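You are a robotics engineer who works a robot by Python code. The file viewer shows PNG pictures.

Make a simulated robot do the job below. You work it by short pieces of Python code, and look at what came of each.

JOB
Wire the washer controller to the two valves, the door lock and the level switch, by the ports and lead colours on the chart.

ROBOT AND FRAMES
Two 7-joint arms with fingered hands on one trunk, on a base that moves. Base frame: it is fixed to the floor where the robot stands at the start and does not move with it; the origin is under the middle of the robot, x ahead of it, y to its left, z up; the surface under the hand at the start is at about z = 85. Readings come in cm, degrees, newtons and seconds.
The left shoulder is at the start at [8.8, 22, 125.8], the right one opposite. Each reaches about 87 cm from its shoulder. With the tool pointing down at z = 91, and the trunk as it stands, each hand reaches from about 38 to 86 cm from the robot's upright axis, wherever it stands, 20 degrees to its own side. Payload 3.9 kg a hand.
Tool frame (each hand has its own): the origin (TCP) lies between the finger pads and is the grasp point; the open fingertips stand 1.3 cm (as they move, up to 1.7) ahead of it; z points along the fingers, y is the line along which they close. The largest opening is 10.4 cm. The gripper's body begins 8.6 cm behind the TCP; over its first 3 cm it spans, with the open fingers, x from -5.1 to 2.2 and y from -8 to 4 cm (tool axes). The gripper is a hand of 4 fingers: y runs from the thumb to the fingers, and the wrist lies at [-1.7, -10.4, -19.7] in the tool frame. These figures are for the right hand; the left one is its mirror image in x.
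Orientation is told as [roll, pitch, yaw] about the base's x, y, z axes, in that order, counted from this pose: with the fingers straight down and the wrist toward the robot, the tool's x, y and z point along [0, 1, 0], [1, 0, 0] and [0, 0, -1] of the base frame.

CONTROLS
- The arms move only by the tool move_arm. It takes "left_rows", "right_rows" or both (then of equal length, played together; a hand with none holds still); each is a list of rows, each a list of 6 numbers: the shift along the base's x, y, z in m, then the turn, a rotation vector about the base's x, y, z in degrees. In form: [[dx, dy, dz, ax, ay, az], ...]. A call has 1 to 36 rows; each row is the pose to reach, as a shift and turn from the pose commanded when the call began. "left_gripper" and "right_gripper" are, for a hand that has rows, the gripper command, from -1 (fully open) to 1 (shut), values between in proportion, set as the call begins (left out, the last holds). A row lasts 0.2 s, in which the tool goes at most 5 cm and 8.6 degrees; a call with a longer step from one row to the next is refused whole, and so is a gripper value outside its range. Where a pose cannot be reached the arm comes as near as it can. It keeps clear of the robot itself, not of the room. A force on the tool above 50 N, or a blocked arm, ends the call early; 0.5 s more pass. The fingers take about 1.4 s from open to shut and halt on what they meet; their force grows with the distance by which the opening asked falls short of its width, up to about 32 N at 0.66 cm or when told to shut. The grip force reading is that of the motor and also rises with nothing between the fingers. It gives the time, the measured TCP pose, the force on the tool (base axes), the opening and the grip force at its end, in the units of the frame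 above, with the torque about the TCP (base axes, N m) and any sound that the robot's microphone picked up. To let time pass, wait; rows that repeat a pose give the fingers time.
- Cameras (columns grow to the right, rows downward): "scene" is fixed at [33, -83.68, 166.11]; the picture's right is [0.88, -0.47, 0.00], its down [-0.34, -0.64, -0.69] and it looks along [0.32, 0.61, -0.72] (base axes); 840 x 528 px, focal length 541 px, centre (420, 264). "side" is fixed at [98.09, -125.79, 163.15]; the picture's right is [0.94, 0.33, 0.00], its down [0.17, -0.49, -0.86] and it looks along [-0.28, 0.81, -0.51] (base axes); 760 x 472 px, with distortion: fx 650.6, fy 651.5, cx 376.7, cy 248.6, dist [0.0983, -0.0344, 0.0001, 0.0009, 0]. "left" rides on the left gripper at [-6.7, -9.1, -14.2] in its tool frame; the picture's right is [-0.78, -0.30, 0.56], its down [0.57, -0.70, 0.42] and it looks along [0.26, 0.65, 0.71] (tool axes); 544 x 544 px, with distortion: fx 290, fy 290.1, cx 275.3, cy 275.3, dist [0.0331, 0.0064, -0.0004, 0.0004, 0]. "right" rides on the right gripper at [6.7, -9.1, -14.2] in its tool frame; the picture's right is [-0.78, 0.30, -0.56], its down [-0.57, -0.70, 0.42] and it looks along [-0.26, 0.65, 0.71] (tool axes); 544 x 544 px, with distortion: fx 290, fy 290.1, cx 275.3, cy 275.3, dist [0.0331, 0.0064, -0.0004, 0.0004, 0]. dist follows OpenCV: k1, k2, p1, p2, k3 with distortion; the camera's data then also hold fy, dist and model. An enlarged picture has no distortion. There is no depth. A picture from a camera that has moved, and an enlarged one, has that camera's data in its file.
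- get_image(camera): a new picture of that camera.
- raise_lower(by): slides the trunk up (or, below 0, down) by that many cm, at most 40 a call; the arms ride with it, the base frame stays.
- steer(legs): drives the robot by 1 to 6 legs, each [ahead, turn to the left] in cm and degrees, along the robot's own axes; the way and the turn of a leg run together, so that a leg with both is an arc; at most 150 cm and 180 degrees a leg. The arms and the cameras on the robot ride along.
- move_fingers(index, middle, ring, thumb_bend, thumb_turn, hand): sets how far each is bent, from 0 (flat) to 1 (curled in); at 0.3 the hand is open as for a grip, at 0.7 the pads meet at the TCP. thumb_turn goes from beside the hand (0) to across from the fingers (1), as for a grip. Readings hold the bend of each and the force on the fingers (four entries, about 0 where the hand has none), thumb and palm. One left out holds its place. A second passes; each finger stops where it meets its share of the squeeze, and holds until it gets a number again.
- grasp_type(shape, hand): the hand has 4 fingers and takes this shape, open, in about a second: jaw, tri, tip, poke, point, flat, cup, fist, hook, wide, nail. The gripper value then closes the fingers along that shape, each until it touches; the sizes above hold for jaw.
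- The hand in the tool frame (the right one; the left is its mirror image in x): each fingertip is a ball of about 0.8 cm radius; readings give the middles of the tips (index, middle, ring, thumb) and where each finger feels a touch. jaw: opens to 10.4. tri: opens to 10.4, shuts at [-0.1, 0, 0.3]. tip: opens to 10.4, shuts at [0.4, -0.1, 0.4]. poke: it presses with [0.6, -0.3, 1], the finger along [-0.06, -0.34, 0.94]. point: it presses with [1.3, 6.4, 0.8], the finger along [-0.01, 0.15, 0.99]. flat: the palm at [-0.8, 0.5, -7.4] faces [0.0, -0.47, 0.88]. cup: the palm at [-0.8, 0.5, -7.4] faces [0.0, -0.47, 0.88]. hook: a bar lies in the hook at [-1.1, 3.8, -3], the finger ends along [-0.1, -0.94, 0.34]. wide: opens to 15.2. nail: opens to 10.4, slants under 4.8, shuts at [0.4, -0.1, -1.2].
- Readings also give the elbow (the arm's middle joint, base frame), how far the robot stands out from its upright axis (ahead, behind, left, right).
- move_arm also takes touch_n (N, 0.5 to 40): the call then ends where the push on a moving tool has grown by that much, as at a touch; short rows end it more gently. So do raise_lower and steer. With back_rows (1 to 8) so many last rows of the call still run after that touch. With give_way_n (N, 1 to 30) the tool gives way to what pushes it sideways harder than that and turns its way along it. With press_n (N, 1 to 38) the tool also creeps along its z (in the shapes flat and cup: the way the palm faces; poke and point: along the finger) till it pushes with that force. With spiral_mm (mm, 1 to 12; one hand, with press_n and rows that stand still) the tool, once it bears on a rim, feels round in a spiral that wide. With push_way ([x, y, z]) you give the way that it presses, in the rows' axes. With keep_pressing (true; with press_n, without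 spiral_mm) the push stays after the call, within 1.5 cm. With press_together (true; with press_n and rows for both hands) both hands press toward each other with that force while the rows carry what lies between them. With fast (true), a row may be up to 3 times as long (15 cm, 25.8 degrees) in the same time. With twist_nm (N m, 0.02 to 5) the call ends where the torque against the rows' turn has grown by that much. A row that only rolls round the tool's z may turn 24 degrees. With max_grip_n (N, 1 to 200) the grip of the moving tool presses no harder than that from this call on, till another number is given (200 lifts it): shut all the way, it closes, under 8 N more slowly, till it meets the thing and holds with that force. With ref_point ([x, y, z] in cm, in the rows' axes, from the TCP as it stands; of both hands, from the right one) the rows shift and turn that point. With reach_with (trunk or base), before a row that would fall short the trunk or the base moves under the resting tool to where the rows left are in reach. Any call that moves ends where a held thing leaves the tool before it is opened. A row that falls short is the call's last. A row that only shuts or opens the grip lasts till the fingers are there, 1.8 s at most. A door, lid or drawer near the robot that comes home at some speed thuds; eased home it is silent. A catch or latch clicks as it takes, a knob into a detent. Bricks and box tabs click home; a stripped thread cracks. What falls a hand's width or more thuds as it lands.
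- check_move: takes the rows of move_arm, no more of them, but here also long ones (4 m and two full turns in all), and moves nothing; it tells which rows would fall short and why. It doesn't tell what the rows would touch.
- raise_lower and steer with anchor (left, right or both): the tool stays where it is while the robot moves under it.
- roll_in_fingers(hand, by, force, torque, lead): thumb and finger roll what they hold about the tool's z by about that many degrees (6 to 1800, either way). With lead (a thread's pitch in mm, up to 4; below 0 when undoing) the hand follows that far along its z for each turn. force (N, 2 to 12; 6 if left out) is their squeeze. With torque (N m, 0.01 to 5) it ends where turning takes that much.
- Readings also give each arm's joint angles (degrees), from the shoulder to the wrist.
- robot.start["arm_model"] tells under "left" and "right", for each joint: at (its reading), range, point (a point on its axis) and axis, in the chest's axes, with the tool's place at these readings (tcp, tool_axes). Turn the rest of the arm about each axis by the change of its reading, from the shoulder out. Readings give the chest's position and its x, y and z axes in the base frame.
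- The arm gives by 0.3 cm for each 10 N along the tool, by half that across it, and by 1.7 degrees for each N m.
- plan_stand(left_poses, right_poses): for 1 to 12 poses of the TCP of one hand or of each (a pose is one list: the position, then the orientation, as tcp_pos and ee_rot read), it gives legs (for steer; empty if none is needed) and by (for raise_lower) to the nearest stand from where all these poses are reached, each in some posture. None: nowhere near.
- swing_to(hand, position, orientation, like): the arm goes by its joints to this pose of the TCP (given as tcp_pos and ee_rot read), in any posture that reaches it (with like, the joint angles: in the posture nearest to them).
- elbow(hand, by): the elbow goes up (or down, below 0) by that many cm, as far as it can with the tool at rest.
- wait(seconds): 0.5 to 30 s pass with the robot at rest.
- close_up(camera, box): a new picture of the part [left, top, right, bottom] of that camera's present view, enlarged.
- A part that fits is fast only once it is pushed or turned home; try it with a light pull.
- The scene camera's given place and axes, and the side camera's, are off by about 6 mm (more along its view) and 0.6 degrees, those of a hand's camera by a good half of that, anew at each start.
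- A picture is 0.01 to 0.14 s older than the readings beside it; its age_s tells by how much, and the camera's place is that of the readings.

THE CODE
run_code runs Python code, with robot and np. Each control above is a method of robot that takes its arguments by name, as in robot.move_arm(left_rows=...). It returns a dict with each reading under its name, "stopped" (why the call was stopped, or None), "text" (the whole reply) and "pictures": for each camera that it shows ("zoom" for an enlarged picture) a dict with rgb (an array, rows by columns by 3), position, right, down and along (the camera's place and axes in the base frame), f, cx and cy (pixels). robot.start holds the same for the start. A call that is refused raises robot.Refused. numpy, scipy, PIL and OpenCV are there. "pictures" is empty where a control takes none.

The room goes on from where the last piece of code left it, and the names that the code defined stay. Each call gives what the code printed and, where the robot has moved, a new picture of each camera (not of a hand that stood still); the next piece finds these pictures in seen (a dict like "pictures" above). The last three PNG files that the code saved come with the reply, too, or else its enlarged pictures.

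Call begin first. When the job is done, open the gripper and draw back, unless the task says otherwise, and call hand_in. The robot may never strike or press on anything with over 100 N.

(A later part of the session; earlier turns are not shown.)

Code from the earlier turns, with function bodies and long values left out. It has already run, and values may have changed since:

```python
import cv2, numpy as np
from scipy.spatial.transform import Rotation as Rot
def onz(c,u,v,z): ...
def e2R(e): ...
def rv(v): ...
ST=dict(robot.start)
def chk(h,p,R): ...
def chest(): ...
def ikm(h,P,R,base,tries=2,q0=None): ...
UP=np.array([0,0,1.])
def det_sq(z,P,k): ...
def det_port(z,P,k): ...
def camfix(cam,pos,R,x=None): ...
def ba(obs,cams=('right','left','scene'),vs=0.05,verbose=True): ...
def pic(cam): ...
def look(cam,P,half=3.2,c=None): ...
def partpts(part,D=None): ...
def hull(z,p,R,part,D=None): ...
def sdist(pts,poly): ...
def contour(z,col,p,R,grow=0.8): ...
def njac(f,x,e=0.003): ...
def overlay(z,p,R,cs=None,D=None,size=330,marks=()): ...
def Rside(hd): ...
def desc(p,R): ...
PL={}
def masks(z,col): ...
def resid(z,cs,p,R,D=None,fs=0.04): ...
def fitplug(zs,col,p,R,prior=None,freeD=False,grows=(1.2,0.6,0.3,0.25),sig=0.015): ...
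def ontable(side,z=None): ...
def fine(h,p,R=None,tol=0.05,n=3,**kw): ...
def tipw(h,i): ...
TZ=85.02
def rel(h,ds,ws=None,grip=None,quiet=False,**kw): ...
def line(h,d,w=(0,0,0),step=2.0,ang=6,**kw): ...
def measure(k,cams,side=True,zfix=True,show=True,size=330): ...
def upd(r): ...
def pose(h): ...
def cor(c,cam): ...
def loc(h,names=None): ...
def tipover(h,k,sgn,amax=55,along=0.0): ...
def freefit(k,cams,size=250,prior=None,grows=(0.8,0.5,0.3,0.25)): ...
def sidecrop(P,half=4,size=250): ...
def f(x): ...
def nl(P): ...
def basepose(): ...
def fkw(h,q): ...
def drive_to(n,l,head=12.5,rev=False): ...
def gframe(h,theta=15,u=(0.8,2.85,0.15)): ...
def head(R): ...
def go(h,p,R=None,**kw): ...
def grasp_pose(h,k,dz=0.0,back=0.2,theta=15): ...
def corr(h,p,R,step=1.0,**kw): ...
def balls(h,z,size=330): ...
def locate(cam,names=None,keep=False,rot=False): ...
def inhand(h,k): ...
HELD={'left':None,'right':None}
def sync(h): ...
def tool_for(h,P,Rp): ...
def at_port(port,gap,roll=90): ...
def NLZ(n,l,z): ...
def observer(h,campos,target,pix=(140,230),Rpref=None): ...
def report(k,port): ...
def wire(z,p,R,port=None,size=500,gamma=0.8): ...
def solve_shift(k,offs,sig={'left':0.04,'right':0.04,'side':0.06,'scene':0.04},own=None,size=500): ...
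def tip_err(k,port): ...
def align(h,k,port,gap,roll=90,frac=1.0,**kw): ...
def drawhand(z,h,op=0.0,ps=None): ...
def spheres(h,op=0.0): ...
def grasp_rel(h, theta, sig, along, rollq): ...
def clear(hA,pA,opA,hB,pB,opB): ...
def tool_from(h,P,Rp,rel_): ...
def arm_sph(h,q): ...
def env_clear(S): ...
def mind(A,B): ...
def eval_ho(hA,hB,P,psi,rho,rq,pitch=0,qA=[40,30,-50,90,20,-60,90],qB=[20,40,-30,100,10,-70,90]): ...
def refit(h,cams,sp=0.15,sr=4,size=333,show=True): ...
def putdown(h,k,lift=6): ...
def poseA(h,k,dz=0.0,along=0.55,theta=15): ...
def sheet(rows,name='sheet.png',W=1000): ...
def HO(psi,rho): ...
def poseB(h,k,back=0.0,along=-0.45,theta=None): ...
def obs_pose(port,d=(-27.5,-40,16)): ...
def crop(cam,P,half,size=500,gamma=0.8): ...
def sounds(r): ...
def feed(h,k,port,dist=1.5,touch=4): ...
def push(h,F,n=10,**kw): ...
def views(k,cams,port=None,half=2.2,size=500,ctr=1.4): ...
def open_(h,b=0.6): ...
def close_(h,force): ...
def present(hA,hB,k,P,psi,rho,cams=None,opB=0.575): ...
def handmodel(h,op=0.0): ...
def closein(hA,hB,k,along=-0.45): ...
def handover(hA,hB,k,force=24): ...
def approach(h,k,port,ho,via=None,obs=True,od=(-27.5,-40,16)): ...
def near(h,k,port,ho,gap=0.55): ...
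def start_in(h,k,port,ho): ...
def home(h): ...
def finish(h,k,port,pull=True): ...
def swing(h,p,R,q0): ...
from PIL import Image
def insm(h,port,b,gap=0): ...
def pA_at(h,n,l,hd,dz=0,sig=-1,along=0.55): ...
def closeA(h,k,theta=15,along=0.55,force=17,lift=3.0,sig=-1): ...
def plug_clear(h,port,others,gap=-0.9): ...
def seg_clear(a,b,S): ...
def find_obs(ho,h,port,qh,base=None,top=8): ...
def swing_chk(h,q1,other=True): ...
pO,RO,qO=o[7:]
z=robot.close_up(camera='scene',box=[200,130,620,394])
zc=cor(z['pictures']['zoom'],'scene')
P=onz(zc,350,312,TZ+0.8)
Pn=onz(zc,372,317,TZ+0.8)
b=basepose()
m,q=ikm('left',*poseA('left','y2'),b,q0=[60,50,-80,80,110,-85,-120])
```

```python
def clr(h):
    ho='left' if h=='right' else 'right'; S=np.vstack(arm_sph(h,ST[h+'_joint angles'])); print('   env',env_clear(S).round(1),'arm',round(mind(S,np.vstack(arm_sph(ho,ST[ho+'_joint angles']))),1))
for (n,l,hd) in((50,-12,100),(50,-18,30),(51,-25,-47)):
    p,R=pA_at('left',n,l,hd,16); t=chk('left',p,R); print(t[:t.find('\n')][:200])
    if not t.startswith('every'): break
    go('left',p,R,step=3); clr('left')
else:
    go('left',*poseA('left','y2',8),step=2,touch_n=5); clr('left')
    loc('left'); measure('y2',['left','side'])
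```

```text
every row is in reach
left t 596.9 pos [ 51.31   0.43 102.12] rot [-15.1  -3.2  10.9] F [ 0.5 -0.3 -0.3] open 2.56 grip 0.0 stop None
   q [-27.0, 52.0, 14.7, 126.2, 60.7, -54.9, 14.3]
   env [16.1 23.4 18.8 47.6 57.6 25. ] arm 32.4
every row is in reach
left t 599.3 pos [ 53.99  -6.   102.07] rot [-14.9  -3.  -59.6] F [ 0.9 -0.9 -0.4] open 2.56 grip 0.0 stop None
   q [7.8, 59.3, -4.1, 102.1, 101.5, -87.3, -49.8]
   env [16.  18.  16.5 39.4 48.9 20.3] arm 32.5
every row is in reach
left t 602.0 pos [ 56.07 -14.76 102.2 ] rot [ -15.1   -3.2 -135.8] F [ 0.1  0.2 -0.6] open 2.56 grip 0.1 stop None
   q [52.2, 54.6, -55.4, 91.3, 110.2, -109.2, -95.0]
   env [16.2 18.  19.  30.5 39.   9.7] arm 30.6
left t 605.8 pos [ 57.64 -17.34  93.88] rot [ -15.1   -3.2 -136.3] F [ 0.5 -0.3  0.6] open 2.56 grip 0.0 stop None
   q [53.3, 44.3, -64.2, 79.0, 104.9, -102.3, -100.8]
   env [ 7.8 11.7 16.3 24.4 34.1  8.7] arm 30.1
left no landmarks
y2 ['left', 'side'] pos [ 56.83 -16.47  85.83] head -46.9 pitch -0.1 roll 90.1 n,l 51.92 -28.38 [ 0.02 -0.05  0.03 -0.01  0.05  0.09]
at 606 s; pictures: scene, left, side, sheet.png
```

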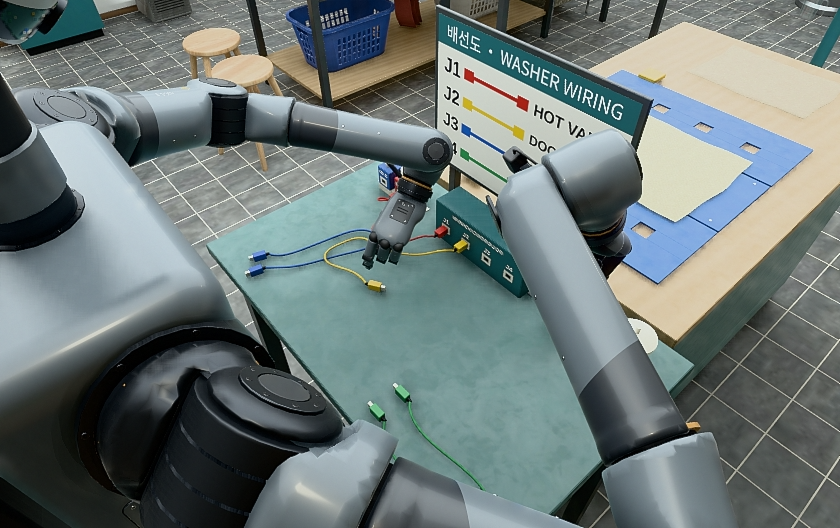

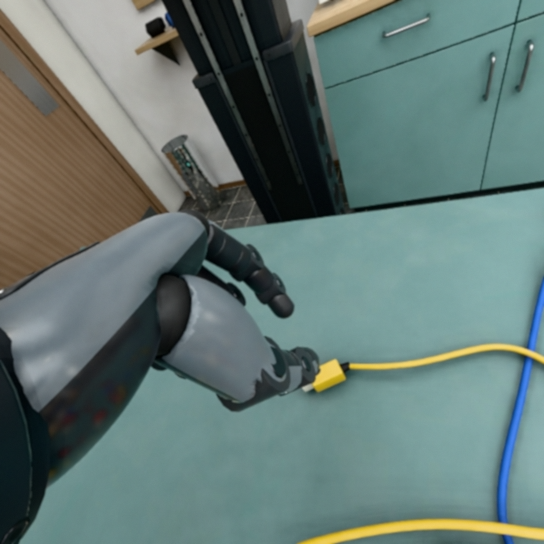

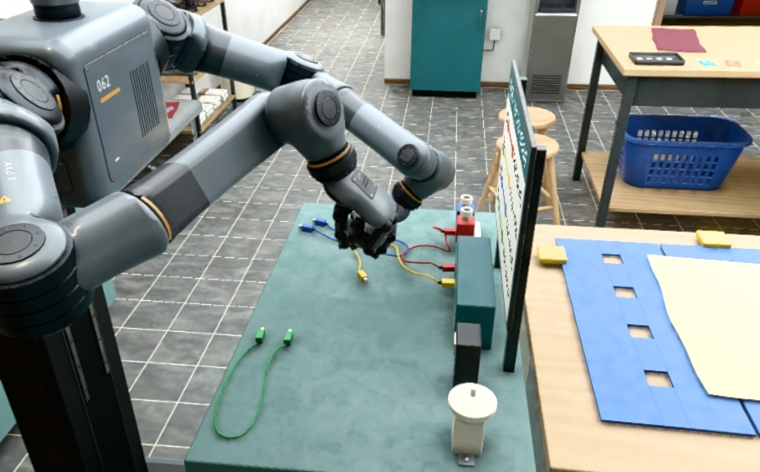

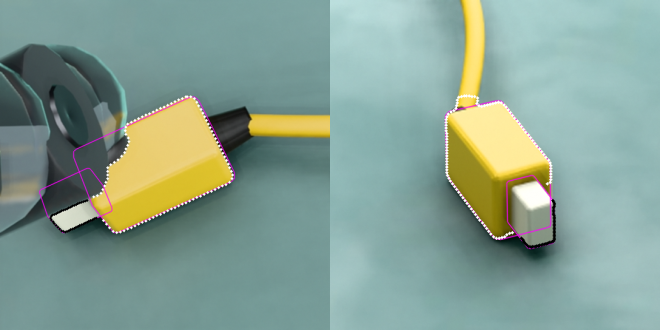

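```python
def closeA(h,k,theta=15,along=0.6,force=17,lift=3.0,sig=-1,roll=5):
    rq=roll*(1 if h=='left' else -1)*(-sig); A=grasp_rel(h,theta,sig,along,rq)
    p,R=tool_from(h,np.r_[PL[k][0][:2],TZ+1.5],rv([0,0,head(PL[k][1])]),A); r=corr(h,p,R,step=0.7,touch_n=4)
    if r['stopped']: return False
    r=line(h,[0,0,-0.9],step=0.07,touch_n=2.0,quiet=True); print('touch',r['stopped'] and r['stopped'][:17],ST[h+'_touch'],'z',pose(h)[0][2]-p[2])
    line(h,[0,0,0.04],quiet=True)
    upd(robot.move_fingers(index=0.64,thumb_bend=0.63,hand=h)); print('pre',ST[h+'_fingertips'][0],ST[h+'_fingertips'][3],ST[h+'_opening'],ST[h+'_finger forces'])
    close_(h,force)
    Q=A[1].T; q=-Q@(A[0]+[0,0,0.35])+[0,0.6,0]; HELD[h]=(k,q,Q@rv([-95 if h=='right' else 95,0,0]))
    line(h,[0,0,lift],step=0.6); print(ST[h+'_finger forces'])
    return True
measure('y2',['left'],show=False)
go('left',*poseA('left','y2',3),step=1.5,touch_n=4); clr('left')
ok=closeA('left','y2'); print(ok)
if ok:
    loc('right'); refit('left',['left','scene','side'],sp=0.3,sr=8)
    print('A tips in plug frame',[PL['y2'][1].T@(tipw('left',i)-PL['y2'][0]) for i in(0,3)])
```

```text
y2 ['left'] pos [ 56.86 -16.55  85.82] head -46.7 pitch -0.0 roll 90.1 n,l 51.93 -28.47 [-0.  0.  0.]
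left t 608.1 pos [ 57.7  -17.64  89.23] rot [ -15.1   -3.3 -136.1] F [ 0.1  0.7 -0.4] open 2.56 grip 0.0 stop None
   q [51.3, 39.2, -66.1, 71.5, 101.1, -99.6, -105.2]
   env [ 3.1  8.5 13.3 23.2 33.3  8.9] arm 31.3
left t 609.6 pos [ 57.51 -17.74  86.45] rot [ -14.7    2.2 -135.8] F [-0.1  0.3  0. ] open 2.56 grip 0.1 stop None
touch stopped in row 8  [[-0.39, 2.1, 1.27], None, None, None] z -0.35203680547246563
pre [-0.83, 1.56, 0.35] [-0.79, -1.93, 0.31] 2.04 [0.2, 0.0, 0.0, 0.0, 0.0, 0.0]
left closed [13.4, 0.0, 0.0, 0.0, 11.8, 0.1] [-0.74, 1.77, 0.44] [-0.79, -0.59, -0.01] [0.62, 1.0, 1.0, 0.67, 0.97] 0.9
left t 617.0 pos [ 57.69 -17.55  89.24] rot [ -14.6    2.4 -135.8] F [1.1 0.5 0.3] open 0.9 grip 11.4 stop None
[11.6, 0.1, 0.1, 0.1, 11.6, 0.0]
True
right ['gR', 'J3', 'J4', 'LOCK'] offset [-0.04 -0.01 -0.17] res 0.03
y2 pos [ 56.42 -16.92  89.2 ] head -50.8 pitch -3.8 roll 102.4 [-0. -0.  0.  0. -0. -0.  0.  0. -0.]
in hand [-1.29  0.48  0.36]
A tips in plug frame [array([ 0.61, -0.04,  1.27]), array([ 0.5 , -0.  , -1.13])]
at 617 s; pictures: scene, left, side, sheet.png
```

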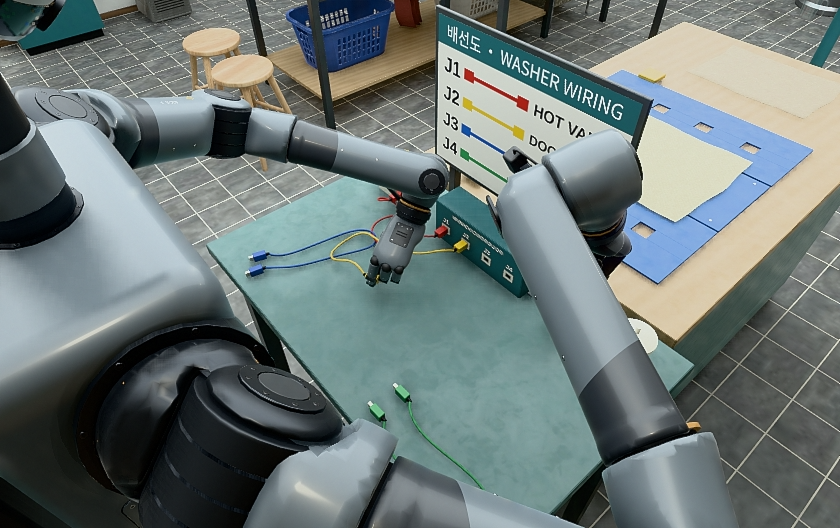

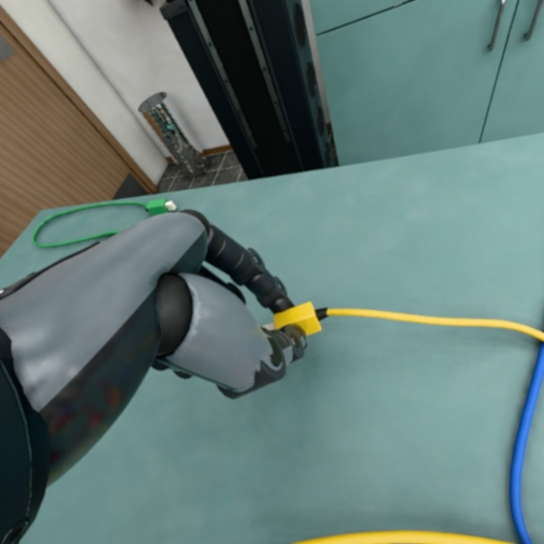

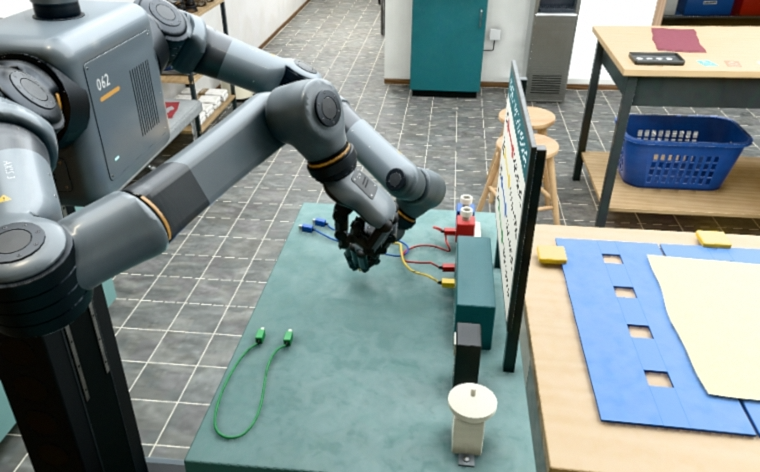

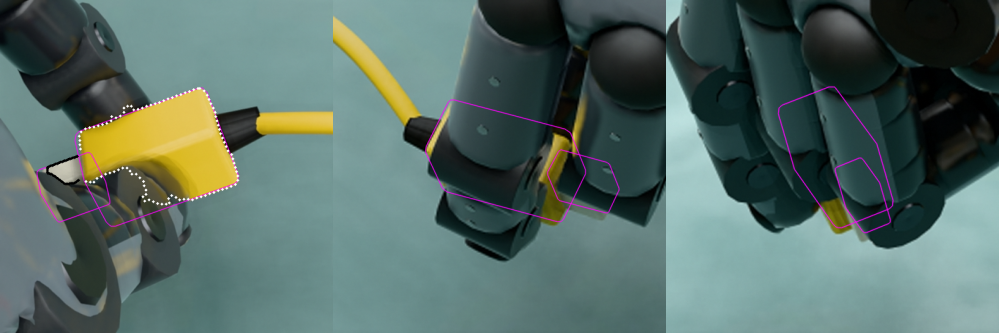

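```python
def carry(h,wps,step=2.0):
    for (n,l,z,psi,rho) in wps:
        p,R=tool_for(h,NLZ(n,l,z),HO(psi,rho)); t=chk(h,p,R)
        if not t.startswith('every'): print(t[:t.find('\n')][:300]); return False
        r=go(h,p,R,step=step,ang=5,touch_n=5); clr(h); sync(h)
        if r['stopped']: return False
    return True
line('left',UP*5,step=1.5)
print(carry('left',[(50,-32,96,20,100),(52,-42,96,92,100),(55,-50,96,92,45)]))
print(ST['left_finger forces'])
```

```text
left t 618.5 pos [ 57.55 -17.78  94.15] rot [ -14.6    2.4 -135.8] F [ 0.  -0.1 -0.9] open 0.9 grip 11.9 stop None
left t 622.0 pos [ 56.69 -19.35  95.98] rot [-18.5   0.3 -65.2] F [-0.4 -0.3 -1.2] open 0.9 grip 11.6 stop None
   q [36.5, 67.2, -52.9, 104.4, 109.8, -61.0, -43.6]
   env [10.1 14.5 17.4 26.  35.4 17.9] arm 31.0
left t 626.3 pos [ 59.29 -28.52  95.96] rot [-19.   0.   7.] F [ 0.8 -0.5 -2.2] open 0.9 grip 12.0 stop None
   q [9.7, 54.1, -50.4, 127.0, 13.7, -52.9, 71.6]
   env [10.1 15.8 24.6 20.7 28.6 22.7] arm 23.5
left t 631.0 pos [ 64.43 -35.53  95.4 ] rot [-25.2 -54.1  10.4] F [-0.8 -0.8 -0.1] open 0.87 grip 11.9 stop None
   q [6.2, 37.5, -56.9, 91.6, -104.4, -40.3, 152.3]
   env [ 7.6 14.9 31.  15.9 21.5 22.3] arm 20.1
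True
[11.7, 0.1, 0.0, 0.0, 11.7, 0.1]
at 631 s; pictures: scene, left, side
```

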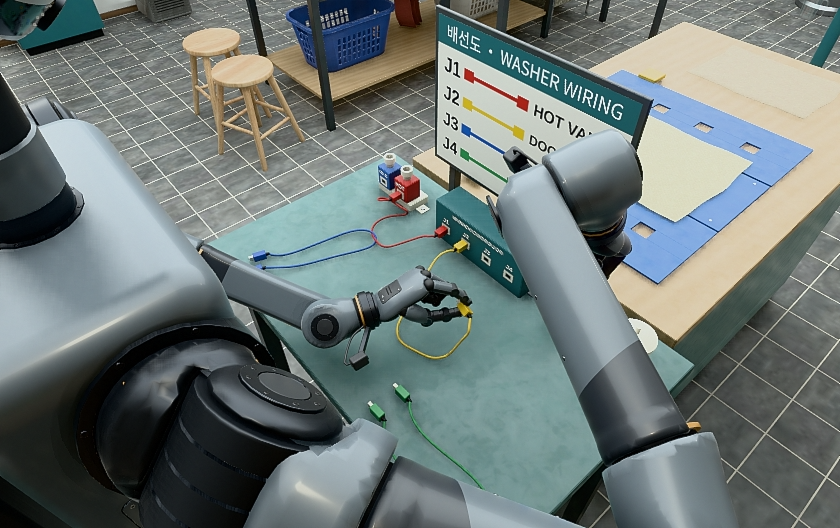

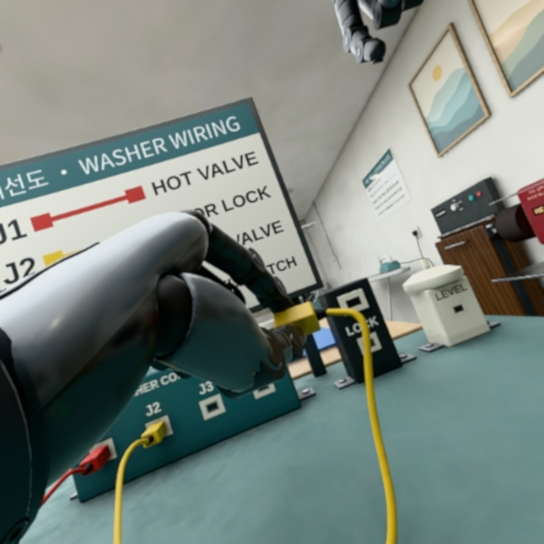

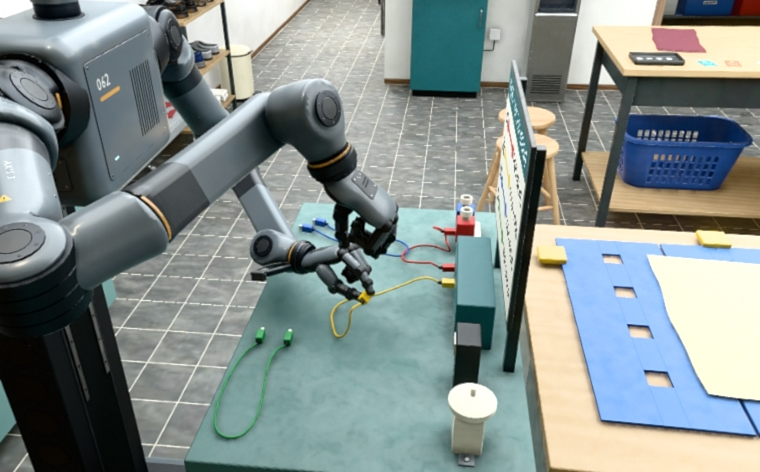

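```python
def bringB(hA,hB,k,opB=0.575):
    sync(hA); open_(hB,opB)
    p,R=poseB(hB,k,11); t=chk(hB,p,R); print(t[:t.find('\n')][:200])
    if not t.startswith('every'): return
    go(hB,p,R,step=3); clr(hB)
    p,R=poseB(hB,k,3.0); go(hB,p,R,step=1.5,touch_n=4); clr(hB)
    loc(hA); loc(hB)
    T=refit(hA,[hA,hB,'side'],size=333,show=False,sp=0.25); print(ST[hB+'_fingertips'],ST[hA+'_finger forces'])
    print('A tips in plug frame',[PL[k][1].T@(tipw(hA,i)-PL[k][0]) for i in(0,3)])
    for al in(-0.45,-0.55): print(al,[round(float(clear(hA,pose(hA),None,hB,poseB(hB,k,bk,al),None)[0]),2) for bk in(0,0.5,1,2)])
    sheet([T])
bringB('left','right','y2')
```

```text
every row is in reach
right t 634.2 pos [ 71.97 -41.86 102.96] rot [36.7 42.9  0.1] F [-0.1 -0.4  0.7] open 3.66 grip 0.1 stop None
   q [36.3, 45.6, -40.1, 102.5, 72.5, -73.5, 83.0]
   env [15.6 12.3 40.5  6.9  8.3 10.7] arm 8.0
right t 637.8 pos [ 66.78 -39.48  97.67] rot [36.1 42.8 -0.5] F [0.  0.5 0.3] open 3.66 grip 0.1 stop None
   q [30.1, 43.0, -45.7, 107.6, 62.7, -68.6, 88.8]
   env [10.5 11.1 37.9  8.5 10.6 15.4] arm 1.3
left ['rL', 'rR', 'J3', 'LEVEL'] offset [ 0.11 -0.07 -0.06] res 0.03
right ['J3', 'J4', 'LOCK'] offset [ 0.03  0.06 -0.05] res 0.02
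y2 pos [ 64.99 -36.68  96.31] head 86.6 pitch -18.0 roll 51.5 [-0.    0.01 -0.01  0.01 -0.02 -0.    0.    0.   -0.  ]
in hand [-1.17  0.88  0.17]
[[0.94, 2.48, 0.27], [-1.05, -0.69, -5.64], [-3.04, -0.89, -6.2], [0.94, -2.69, 0.42]] [11.7, 0.1, 0.0, 0.0, 11.8, 0.0]
A tips in plug frame [array([ 0.6 , -0.26,  0.78]), array([-0.14, -0.27, -1.48])]
-0.45 [0.49, 0.52, 0.65, 1.15]
-0.55 [0.57, 0.61, 0.74, 1.24]
at 638 s; pictures: scene, right, side, sheet.png
```

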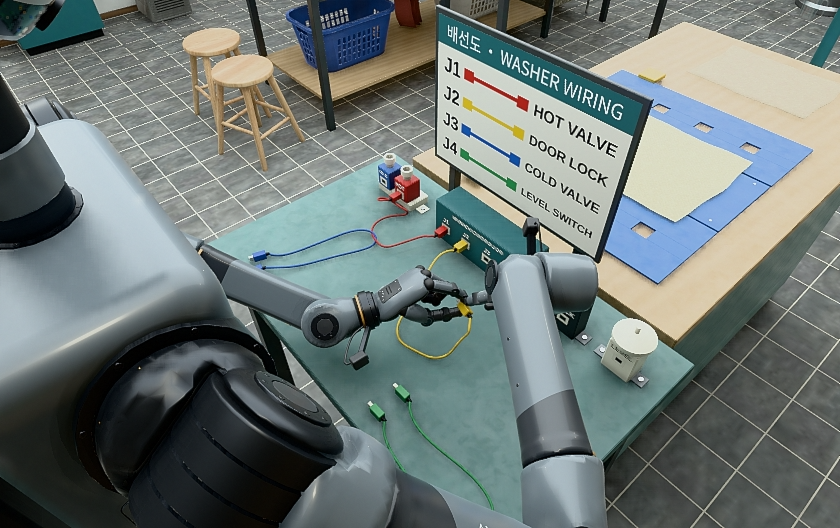

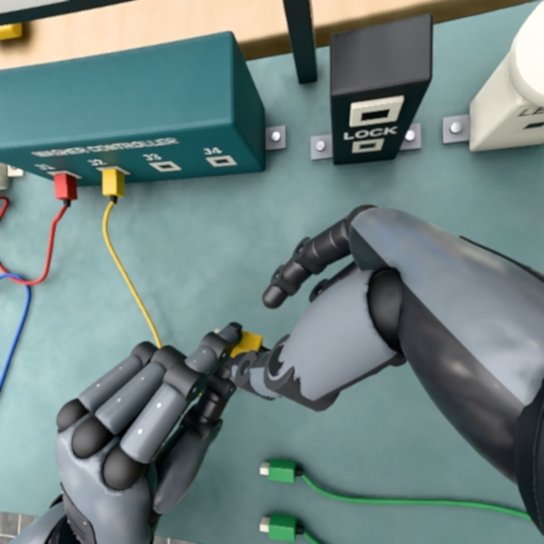

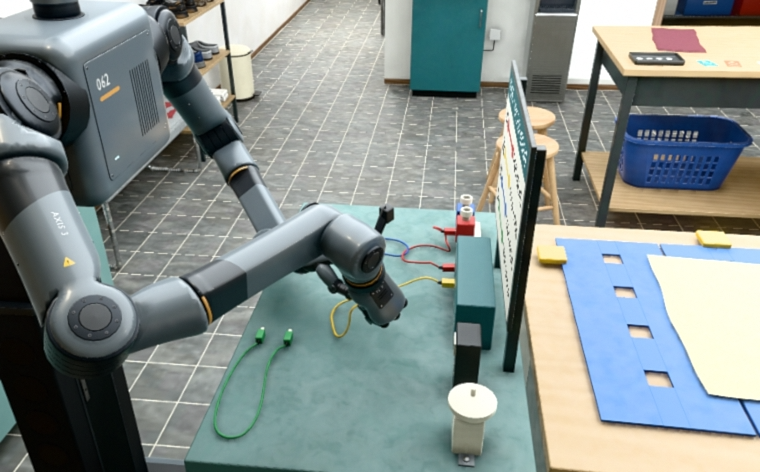

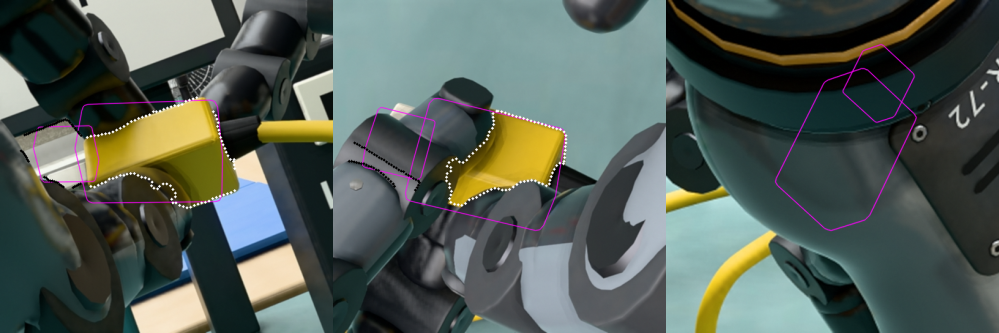

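```python
if 'contour0' not in globals(): contour0=contour
NONOSE=set()
def contour(z,col,p,R,grow=0.8):
    o=contour0(z,col,p,R,grow)
    if z['cam'] in NONOSE: o[1]=np.zeros((0,2))
    return o
Rt=e2R([-14.6,2.4,-135.8]); Rp=Rot.from_euler('ZYX',[-50.8,-3.8,102.4],degrees=True).as_matrix()
HELD['left']=('y2',np.array([-1.29,0.48,0.45]),Rt.T@Rp)
NONOSE={'left','right'}
T=refit('left',['left','right','scene'],size=333,sp=0.25)
k='y2'; print('A tips in plug frame',[PL[k][1].T@(tipw('left',i)-PL[k][0]) for i in(0,3)])
for al in(-0.45,-0.55): print(al,[round(float(clear('left',pose('left'),None,'right',poseB('right',k,bk,al),None)[0]),2) for bk in(0,0.5,1,2)])
```

```text
y2 pos [ 64.99 -36.67  96.  ] head 86.7 pitch 1.3 roll 49.5 [ 0.   -0.02  0.01  0.    0.04  0.01 -0.01 -0.03 -0.03]
in hand [-1.12  0.65  0.34]
A tips in plug frame [array([0.46, 0.09, 1.1 ]), array([ 0.23,  0.04, -1.27])]
-0.45 [0.13, -0.01, -0.05, 0.25]
-0.55 [0.19, 0.06, 0.04, 0.35]
at 638 s; pictures: sheet.png
```

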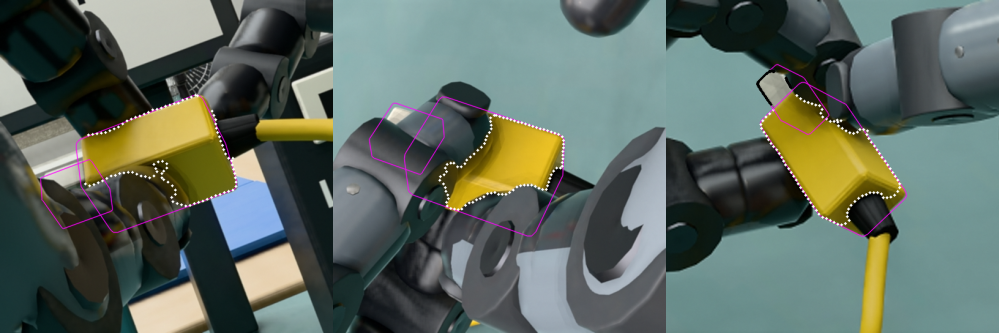

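```python
for along in(-0.55,-0.62,-0.7):
    for op in(3.0,3.7,4.4):
        print(along,op,[(round(float(c[0]),2),int(c[1]),int(c[2])) for c in (clear('left',pose('left'),None,'right',poseB('right',k,bk,along),op) for bk in(0,0.5,1,2))])
```

```text
-0.55 3.0 [(0.22, 1, 11), (0.09, 1, 11), (0.06, 1, 11), (0.36, 1, 11)]
-0.55 3.7 [(0.35, 1, 11), (0.2, 1, 11), (0.16, 1, 11), (0.41, 1, 11)]
-0.55 4.4 [(0.48, 1, 11), (0.32, 1, 11), (0.26, 1, 11), (0.46, 1, 11)]
-0.62 3.0 [(0.26, 1, 11), (0.14, 1, 11), (0.12, 1, 11), (0.43, 1, 11)]
-0.62 3.7 [(0.39, 1, 11), (0.25, 1, 11), (0.22, 1, 11), (0.47, 1, 11)]
-0.62 4.4 [(0.52, 1, 11), (0.37, 1, 11), (0.32, 1, 11), (0.53, 1, 11)]
-0.7 3.0 [(0.31, 1, 11), (0.2, 1, 11), (0.19, 1, 11), (0.51, 1, 11)]
-0.7 3.7 [(0.44, 1, 11), (0.32, 1, 11), (0.29, 1, 11), (0.55, 1, 11)]
-0.7 4.4 [(0.57, 1, 11), (0.43, 1, 11), (0.39, 1, 11), (0.6, 1, 11)]
at 638 s; pictures: none, as the robot has not moved
```

```python
def closein(hA,hB,k,along=-0.5,cams=None):
    cl=[clear(hA,pose(hA),None,hB,poseB(hB,k,bk,along),None) for bk in(0,0.5,1,2)]; print([(round(float(c[0]),2),int(c[1]),int(c[2])) for c in cl])
    if min(c[0] for c in cl)<0.1: return
    p,R=poseB(hB,k,3.0,along); r=corr(hB,p,R,step=0.5,touch_n=3,quiet=True)
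    p,R=poseB(hB,k,0,along); r=corr(hB,p,R,step=0.3,touch_n=3)
    print(ST[hB+'_touch'],ST[hA+'_finger forces'])
    loc(hA); loc(hB); cams=cams or [hA,hB,'scene']
    T=refit(hA,cams,size=333,show=False,sr=2)
    p,R=poseB(hB,k,0,along); e=PL[k][1].T@(pose(hB)[0]-p); print('err in plug frame',e,np.degrees(Rot.from_matrix(R@pose(hB)[1].T).as_rotvec()))
    sheet([[overlay(balls(hB,look(c,PL[k][0],4)),*PL[k],size=333) for c in cams]]); return e
upd(robot.move_fingers(thumb_bend=0.55,hand='right')); print(ST['right_fingertips'])
e=closein('left','right','y2',-0.55)
```

```text
[[0.94, 2.48, 0.27], [-1.05, -0.69, -5.64], [-3.04, -0.89, -6.2], [0.77, -2.89, 0.33]]
[(0.29, 1, 11), (0.14, 1, 11), (0.11, 1, 11), (0.38, 1, 11)]
right t 641.9 pos [ 64.98 -38.08  95.82] rot [33.9 46.6 -7.7] F [-0.2 -0.8 -0.4] open 3.85 grip 0.1 stop None
None [11.7, 0.0, 0.1, 0.0, 11.7, 0.0]
left ['rL', 'rR', 'J3', 'LEVEL'] offset [ 0.09 -0.08 -0.06] res 0.03
right ['J3', 'J4', 'LOCK'] offset [-0.07  0.1  -0.01] res 0.0
y2 pos [ 65.05 -36.65  96.12] head 83.2 pitch -6.4 roll 48.2 [ 0.   -0.02 -0.01  0.   -0.   -0.   -0.01  0.01  0.  ]
in hand [-1.11  0.77  0.32]
err in plug frame [-0.    0.04  0.14] [ 7.61 -1.71 -3.43]
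at 642 s; pictures: scene, right, side, sheet.png
```

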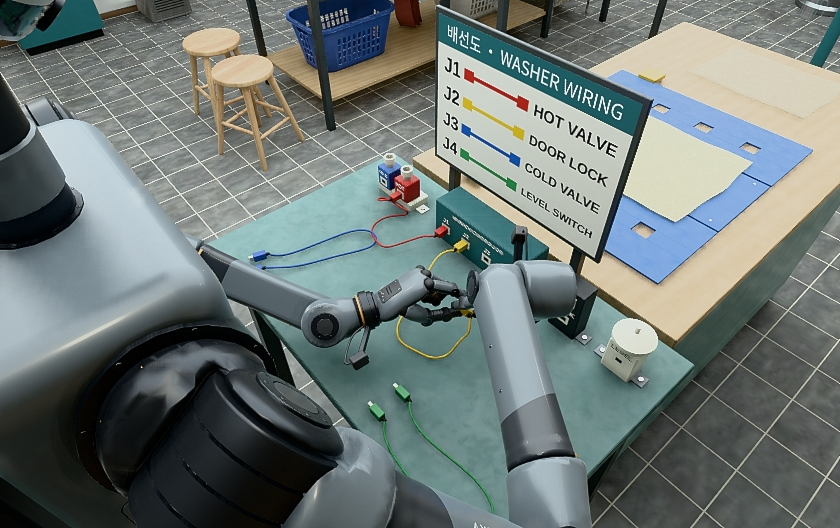

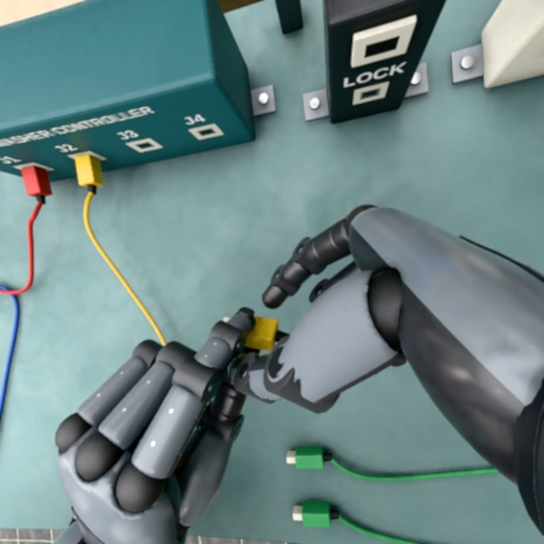

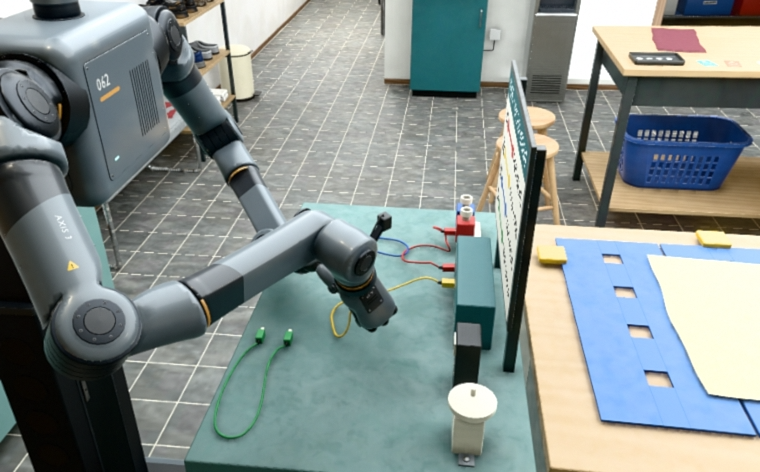

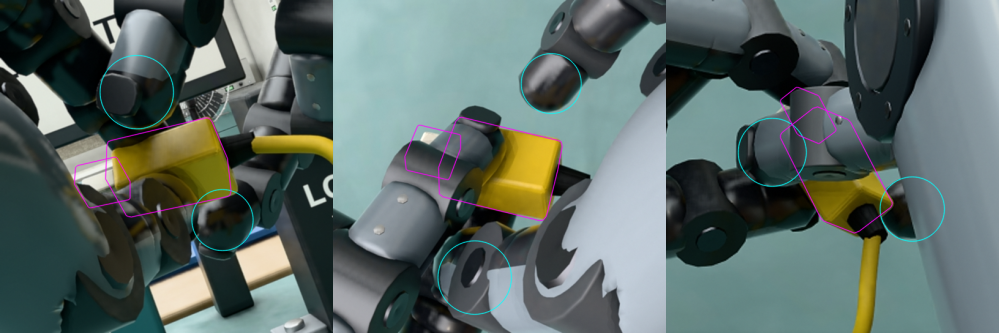

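```python
line('right',PL['y2'][1]@(-e*0.7),touch_n=3)
NONOSE={'left'}
def handover(hA,hB,k,force=24,cams=None):
    upd(robot.move_fingers(index=0.625,thumb_bend=0.615,hand=hB)); print(ST[hB+'_fingertips'][0],ST[hB+'_fingertips'][3],ST[hB+'_finger forces'])
    close_(hB,force); print(ST[hB+'_ft_force'],'| A',ST[hA+'_finger forces'])
    f=ST[hB+'_finger forces']
    if min(f[0],f[4])<4: print('no hold'); return False
    HELD[hB]=(k,*inhand(hB,k)); HELD[hA]=None
    b=ST[hA+'_bend']; upd(robot.move_fingers(index=min(b[0]-0.045,0.61),thumb_bend=min(b[3]-0.045,0.61),hand=hA)); print(hB,ST[hB+'_finger forces'],ST[hA+'_opening'],ST[hA+'_touch'])
    R=pose(hA)[1]; d=PL[k][1][:,0]*0.6-R[:,2]*0.8; d/=np.linalg.norm(d)
    line(hA,d*7,step=0.7,touch_n=4); print(hB,ST[hB+'_finger forces'],ST[hB+'_fingertips'][0],ST[hB+'_fingertips'][3])
    loc(hA); loc(hB)
    T=refit(hB,cams or [hB,hA,'side'],size=333,show=False,sp=0.3,sr=8)
    p,R=pose(hB); print('tips in plug frame',[PL[k][1].T@(tipw(hB,i)-PL[k][0]) for i in(0,3)])
    sheet([T]); return True
ok=handover('left','right','y2',cams=['right','left','scene']); print(ok)
```

```text
right t 642.4 pos [ 64.92 -37.99  95.65] rot [34.  46.6 -7.7] F [0.3 0.8 0.1] open 3.85 grip 0.0 stop None
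[0.81, 1.9, 0.36] [0.88, -2.17, 0.47] [0.1, 0.1, 0.1, 0.0, 0.0, 0.0]
right closed [13.0, 0.1, 0.0, 0.0, 18.9, 0.1] [0.74, 1.65, 0.41] [0.75, -0.96, 0.26] [0.63, 1.0, 1.0, 0.67, 0.97] 1.16
[-4.5, 2.1, 3.8] | A [11.6, 0.1, 0.0, 0.0, 10.7, 0.1]
right [15.5, 0.0, 0.1, 0.1, 15.4, 0.0] 3.16 None
left t 649.6 pos [ 60.64 -30.34  98.63] rot [-25.3 -54.   10.4] F [-0.5  0.2  0.1] open 3.21 grip 0.1 stop None
right [15.5, 0.0, 0.0, 0.0, 15.3, 0.0] [0.79, 1.88, 0.38] [0.95, -0.66, -0.02]
left ['rL', 'J3', 'J4', 'LEVEL'] offset [ 0.1   0.01 -0.03] res 0.03
right ['J3', 'J4', 'LOCK'] offset [-0.14 -0.02 -0.1 ] res 0.02
y2 pos [ 65.63 -36.85  95.41] head 92.4 pitch -5.4 roll 55.5 [-0.01 -0.03 -0.01 -0.    0.03  0.01  0.01 -0.01 -0.01]
in hand [1.46 0.65 0.41]
tips in plug frame [array([-0.81, -1.14, -0.21]), array([-0.44,  1.41, -0.2 ])]
True
at 650 s; pictures: scene, right, left, side, sheet.png
```

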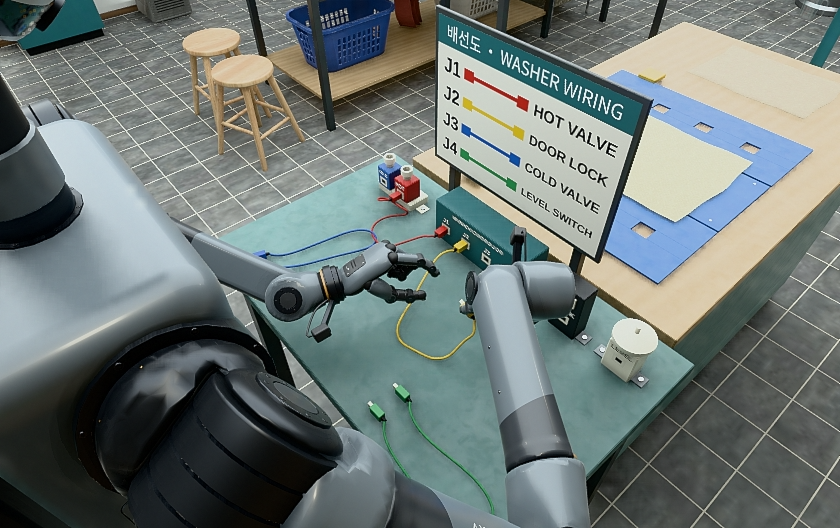

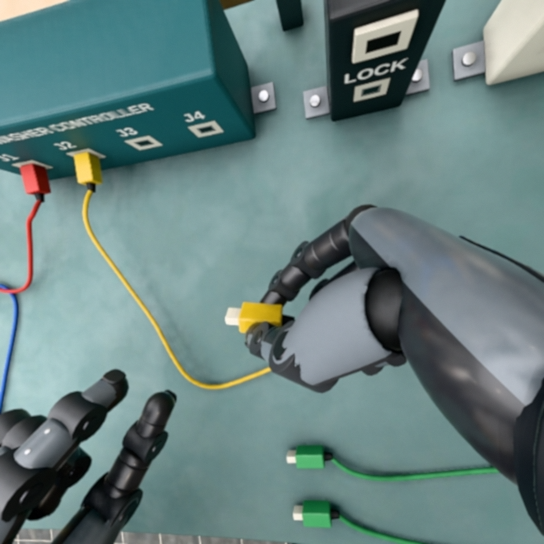

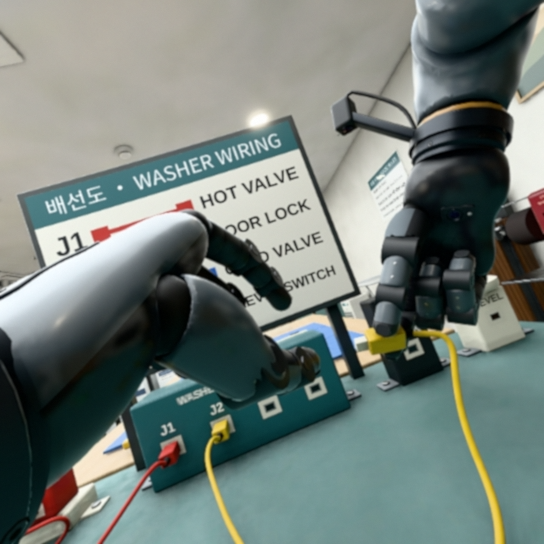

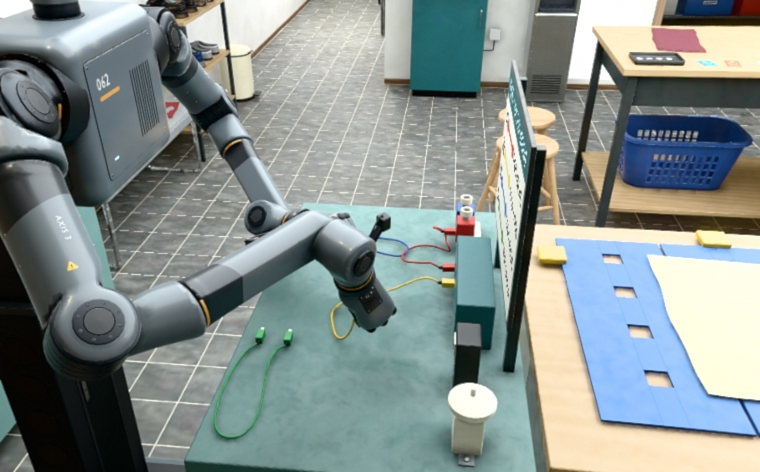

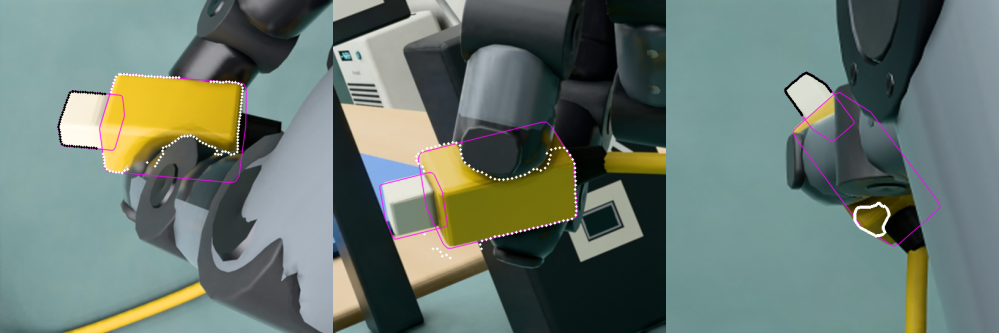

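```python
NONOSE=set()
p,R=tool_for('right',*at_port('LOCK',0,0)); m,qh=ikm('right',p,R,basepose(),q0=[20,0,-30,65,-40,-95,150]); print(round(m),qh.round(0),env_clear(np.vstack(arm_sph('right',qh))).round(1))
print(plug_clear('right','LOCK',['J2']))
RES=find_obs('left','right','LOCK',qh)
```

```text
6 [ 38. -13. -40.  31. -37. -91. 166.] [ 2.5  4.5 26.7  1.4  5.7  8.9]
({'J2': 12.1}, array([ 2.5,  4. , 26.6,  0.6,  5.3,  8.1]))
(20, 55, 44, np.float64(1.0), 20, np.float64(14.8), np.float64(5.5)) [ 60. -45. 113.] [ 45.  42. -52. 124.  27. -91.  47.]
(20, 65, 44, np.float64(1.9), 26, np.float64(9.3), np.float64(8.9)) [ 64. -46. 115.] [ 65.  42. -59. 109.  49. -89.  46.]
(20, 65, 44, np.float64(1.9), 24, np.float64(14.7), np.float64(5.6)) [ 59. -46. 113.] [ 66.  51. -65. 120.  56. -90.  89.]
(35, 55, 44, np.float64(1.8), 24, np.float64(11.5), np.float64(5.9)) [ 63. -41. 111.] [ 39.  45. -42. 120.  36. -80.  34.]
(35, 65, 44, np.float64(2.2), 33, np.float64(6.9), np.float64(7.9)) [ 66. -44. 114.] [ 61.  45. -54. 106.  54. -82.  36.]
(35, 65, 44, np.float64(2.2), 27, np.float64(12.5), np.float64(6.1)) [ 61. -43. 112.] [ 56.  51. -54. 117.  56. -87.  77.]
(50, 45, 44, np.float64(1.3), 28, np.float64(10.2), np.float64(5.4)) [ 64. -36. 107.] [ 18.  35. -21. 116.  41. -68.   7.]
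(50, 55, 44, np.float64(2.4), 34, np.float64(7.2), np.float64(6.1)) [ 66. -39. 110.] [ 38.  44. -35. 110.  49. -74.  20.]
(50, 65, 44, np.float64(2.5), 34, np.float64(3.8), np.float64(7.8)) [ 69. -42. 113.] [ 57.  42. -46.  98.  58. -81.  23.]
(50, 65, 44, np.float64(2.5), 29, np.float64(9.5), np.float64(6.0)) [ 63. -41. 111.] [ 51.  48. -45. 109.  60. -86.  64.]
(65, 35, 44, np.float64(0.6), 48, np.float64(5.5), np.float64(9.1)) [ 68. -32. 102.] [ 23.  45. -23.  96.  78. -50. -19.]
(65, 35, 44, np.float64(0.6), 46, np.float64(4.8), np.float64(7.5)) [ 64. -32.  99.] [ 16.  42. -19.  98.  73. -56.   9.]
(65, 55, 44, np.float64(1.8), 38, np.float64(7.3), np.float64(6.1)) [ 65. -36. 107.] [ 36.  46. -31. 103.  63. -77.  42.]
(65, 65, 44, np.float64(2.8), 30, np.float64(6.2), np.float64(6.1)) [ 66. -39. 111.] [ 53.  47. -44.  98.  68. -85.  54.]
at 650 s; pictures: none, as the robot has not moved
```

```python
b=basepose(); 
for dh in(8,12,16):
    bb=b.copy(); bb[2]+=dh; p,R=tool_for('right',*at_port('LOCK',-0.9,0)); m,q=ikm('right',p,R,bb,q0=qh); print(dh,round(m),q.round(0))
p,R=NLZ(50,-25,112),e2R([-6,14,15]); t=chk('left',p,R); print(t[:t.find('\n')][:200])
line('left',NLZ(0,4,6),step=2,touch_n=5)
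go('left',p,R,step=3); clr('left')
r=upd(robot.steer(legs=[[0,12]])); print(r['stopped'],basepose()); sync('right'); print(nl(PL['y2'][0]),ST['right_finger forces']); clr('left'); clr('right')
```

```text
8 10 [ 29.  -9. -25.  42. -49. -92. 162.]
12 13 [ 25.  -7. -20.  48. -52. -92. 159.]
16 15 [ 21.  -6. -16.  54. -55. -93. 157.]
left hand would fall short: row 4 (row 4: joint 5, 6, 7 at its end (1 is at the shoulder); short by 1.7 cm and 6.0 degrees; another posture of the arm reaches the last pose; with reach_with the robot 
left t 652.9 pos [ 59.85 -26.68 104.54] rot [-25.3 -54.   10.4] F [ 0.5  0.5 -0.1] open 3.21 grip 0.0 stop None
left t 656.0 pos [ 54.72 -14.54 111.47] rot [-8.1  8.1 13.6] F [ 0.3  0.1 -0.1] open 3.21 grip 0.1 stop None
SHORT 1.2 chest axes: [[0.9765, 0.2156, -0.0001], [-0.2156, 0.9765, 0.0], [0.0001, 0.0, 1.0]]
   q [8.6, 2.2, 24.7, 133.0, -163.3, 115.4, 172.6]
   env [17.9 24.8 25.2 36.4 45.2 23.6] arm 25.3
None [ 16.46 -47.14  24.54 134.01]
[ 55.35 -39.48  95.41] [15.6, 0.1, 0.0, 0.0, 15.4, 0.1]
   env [20.8 29.8 28.  46.7 55.5 29.5] arm 25.4
   env [ 8.3  9.9 27.9 12.7 19.2 16.6] arm 25.4
at 658 s; pictures: scene, right, left, side
```

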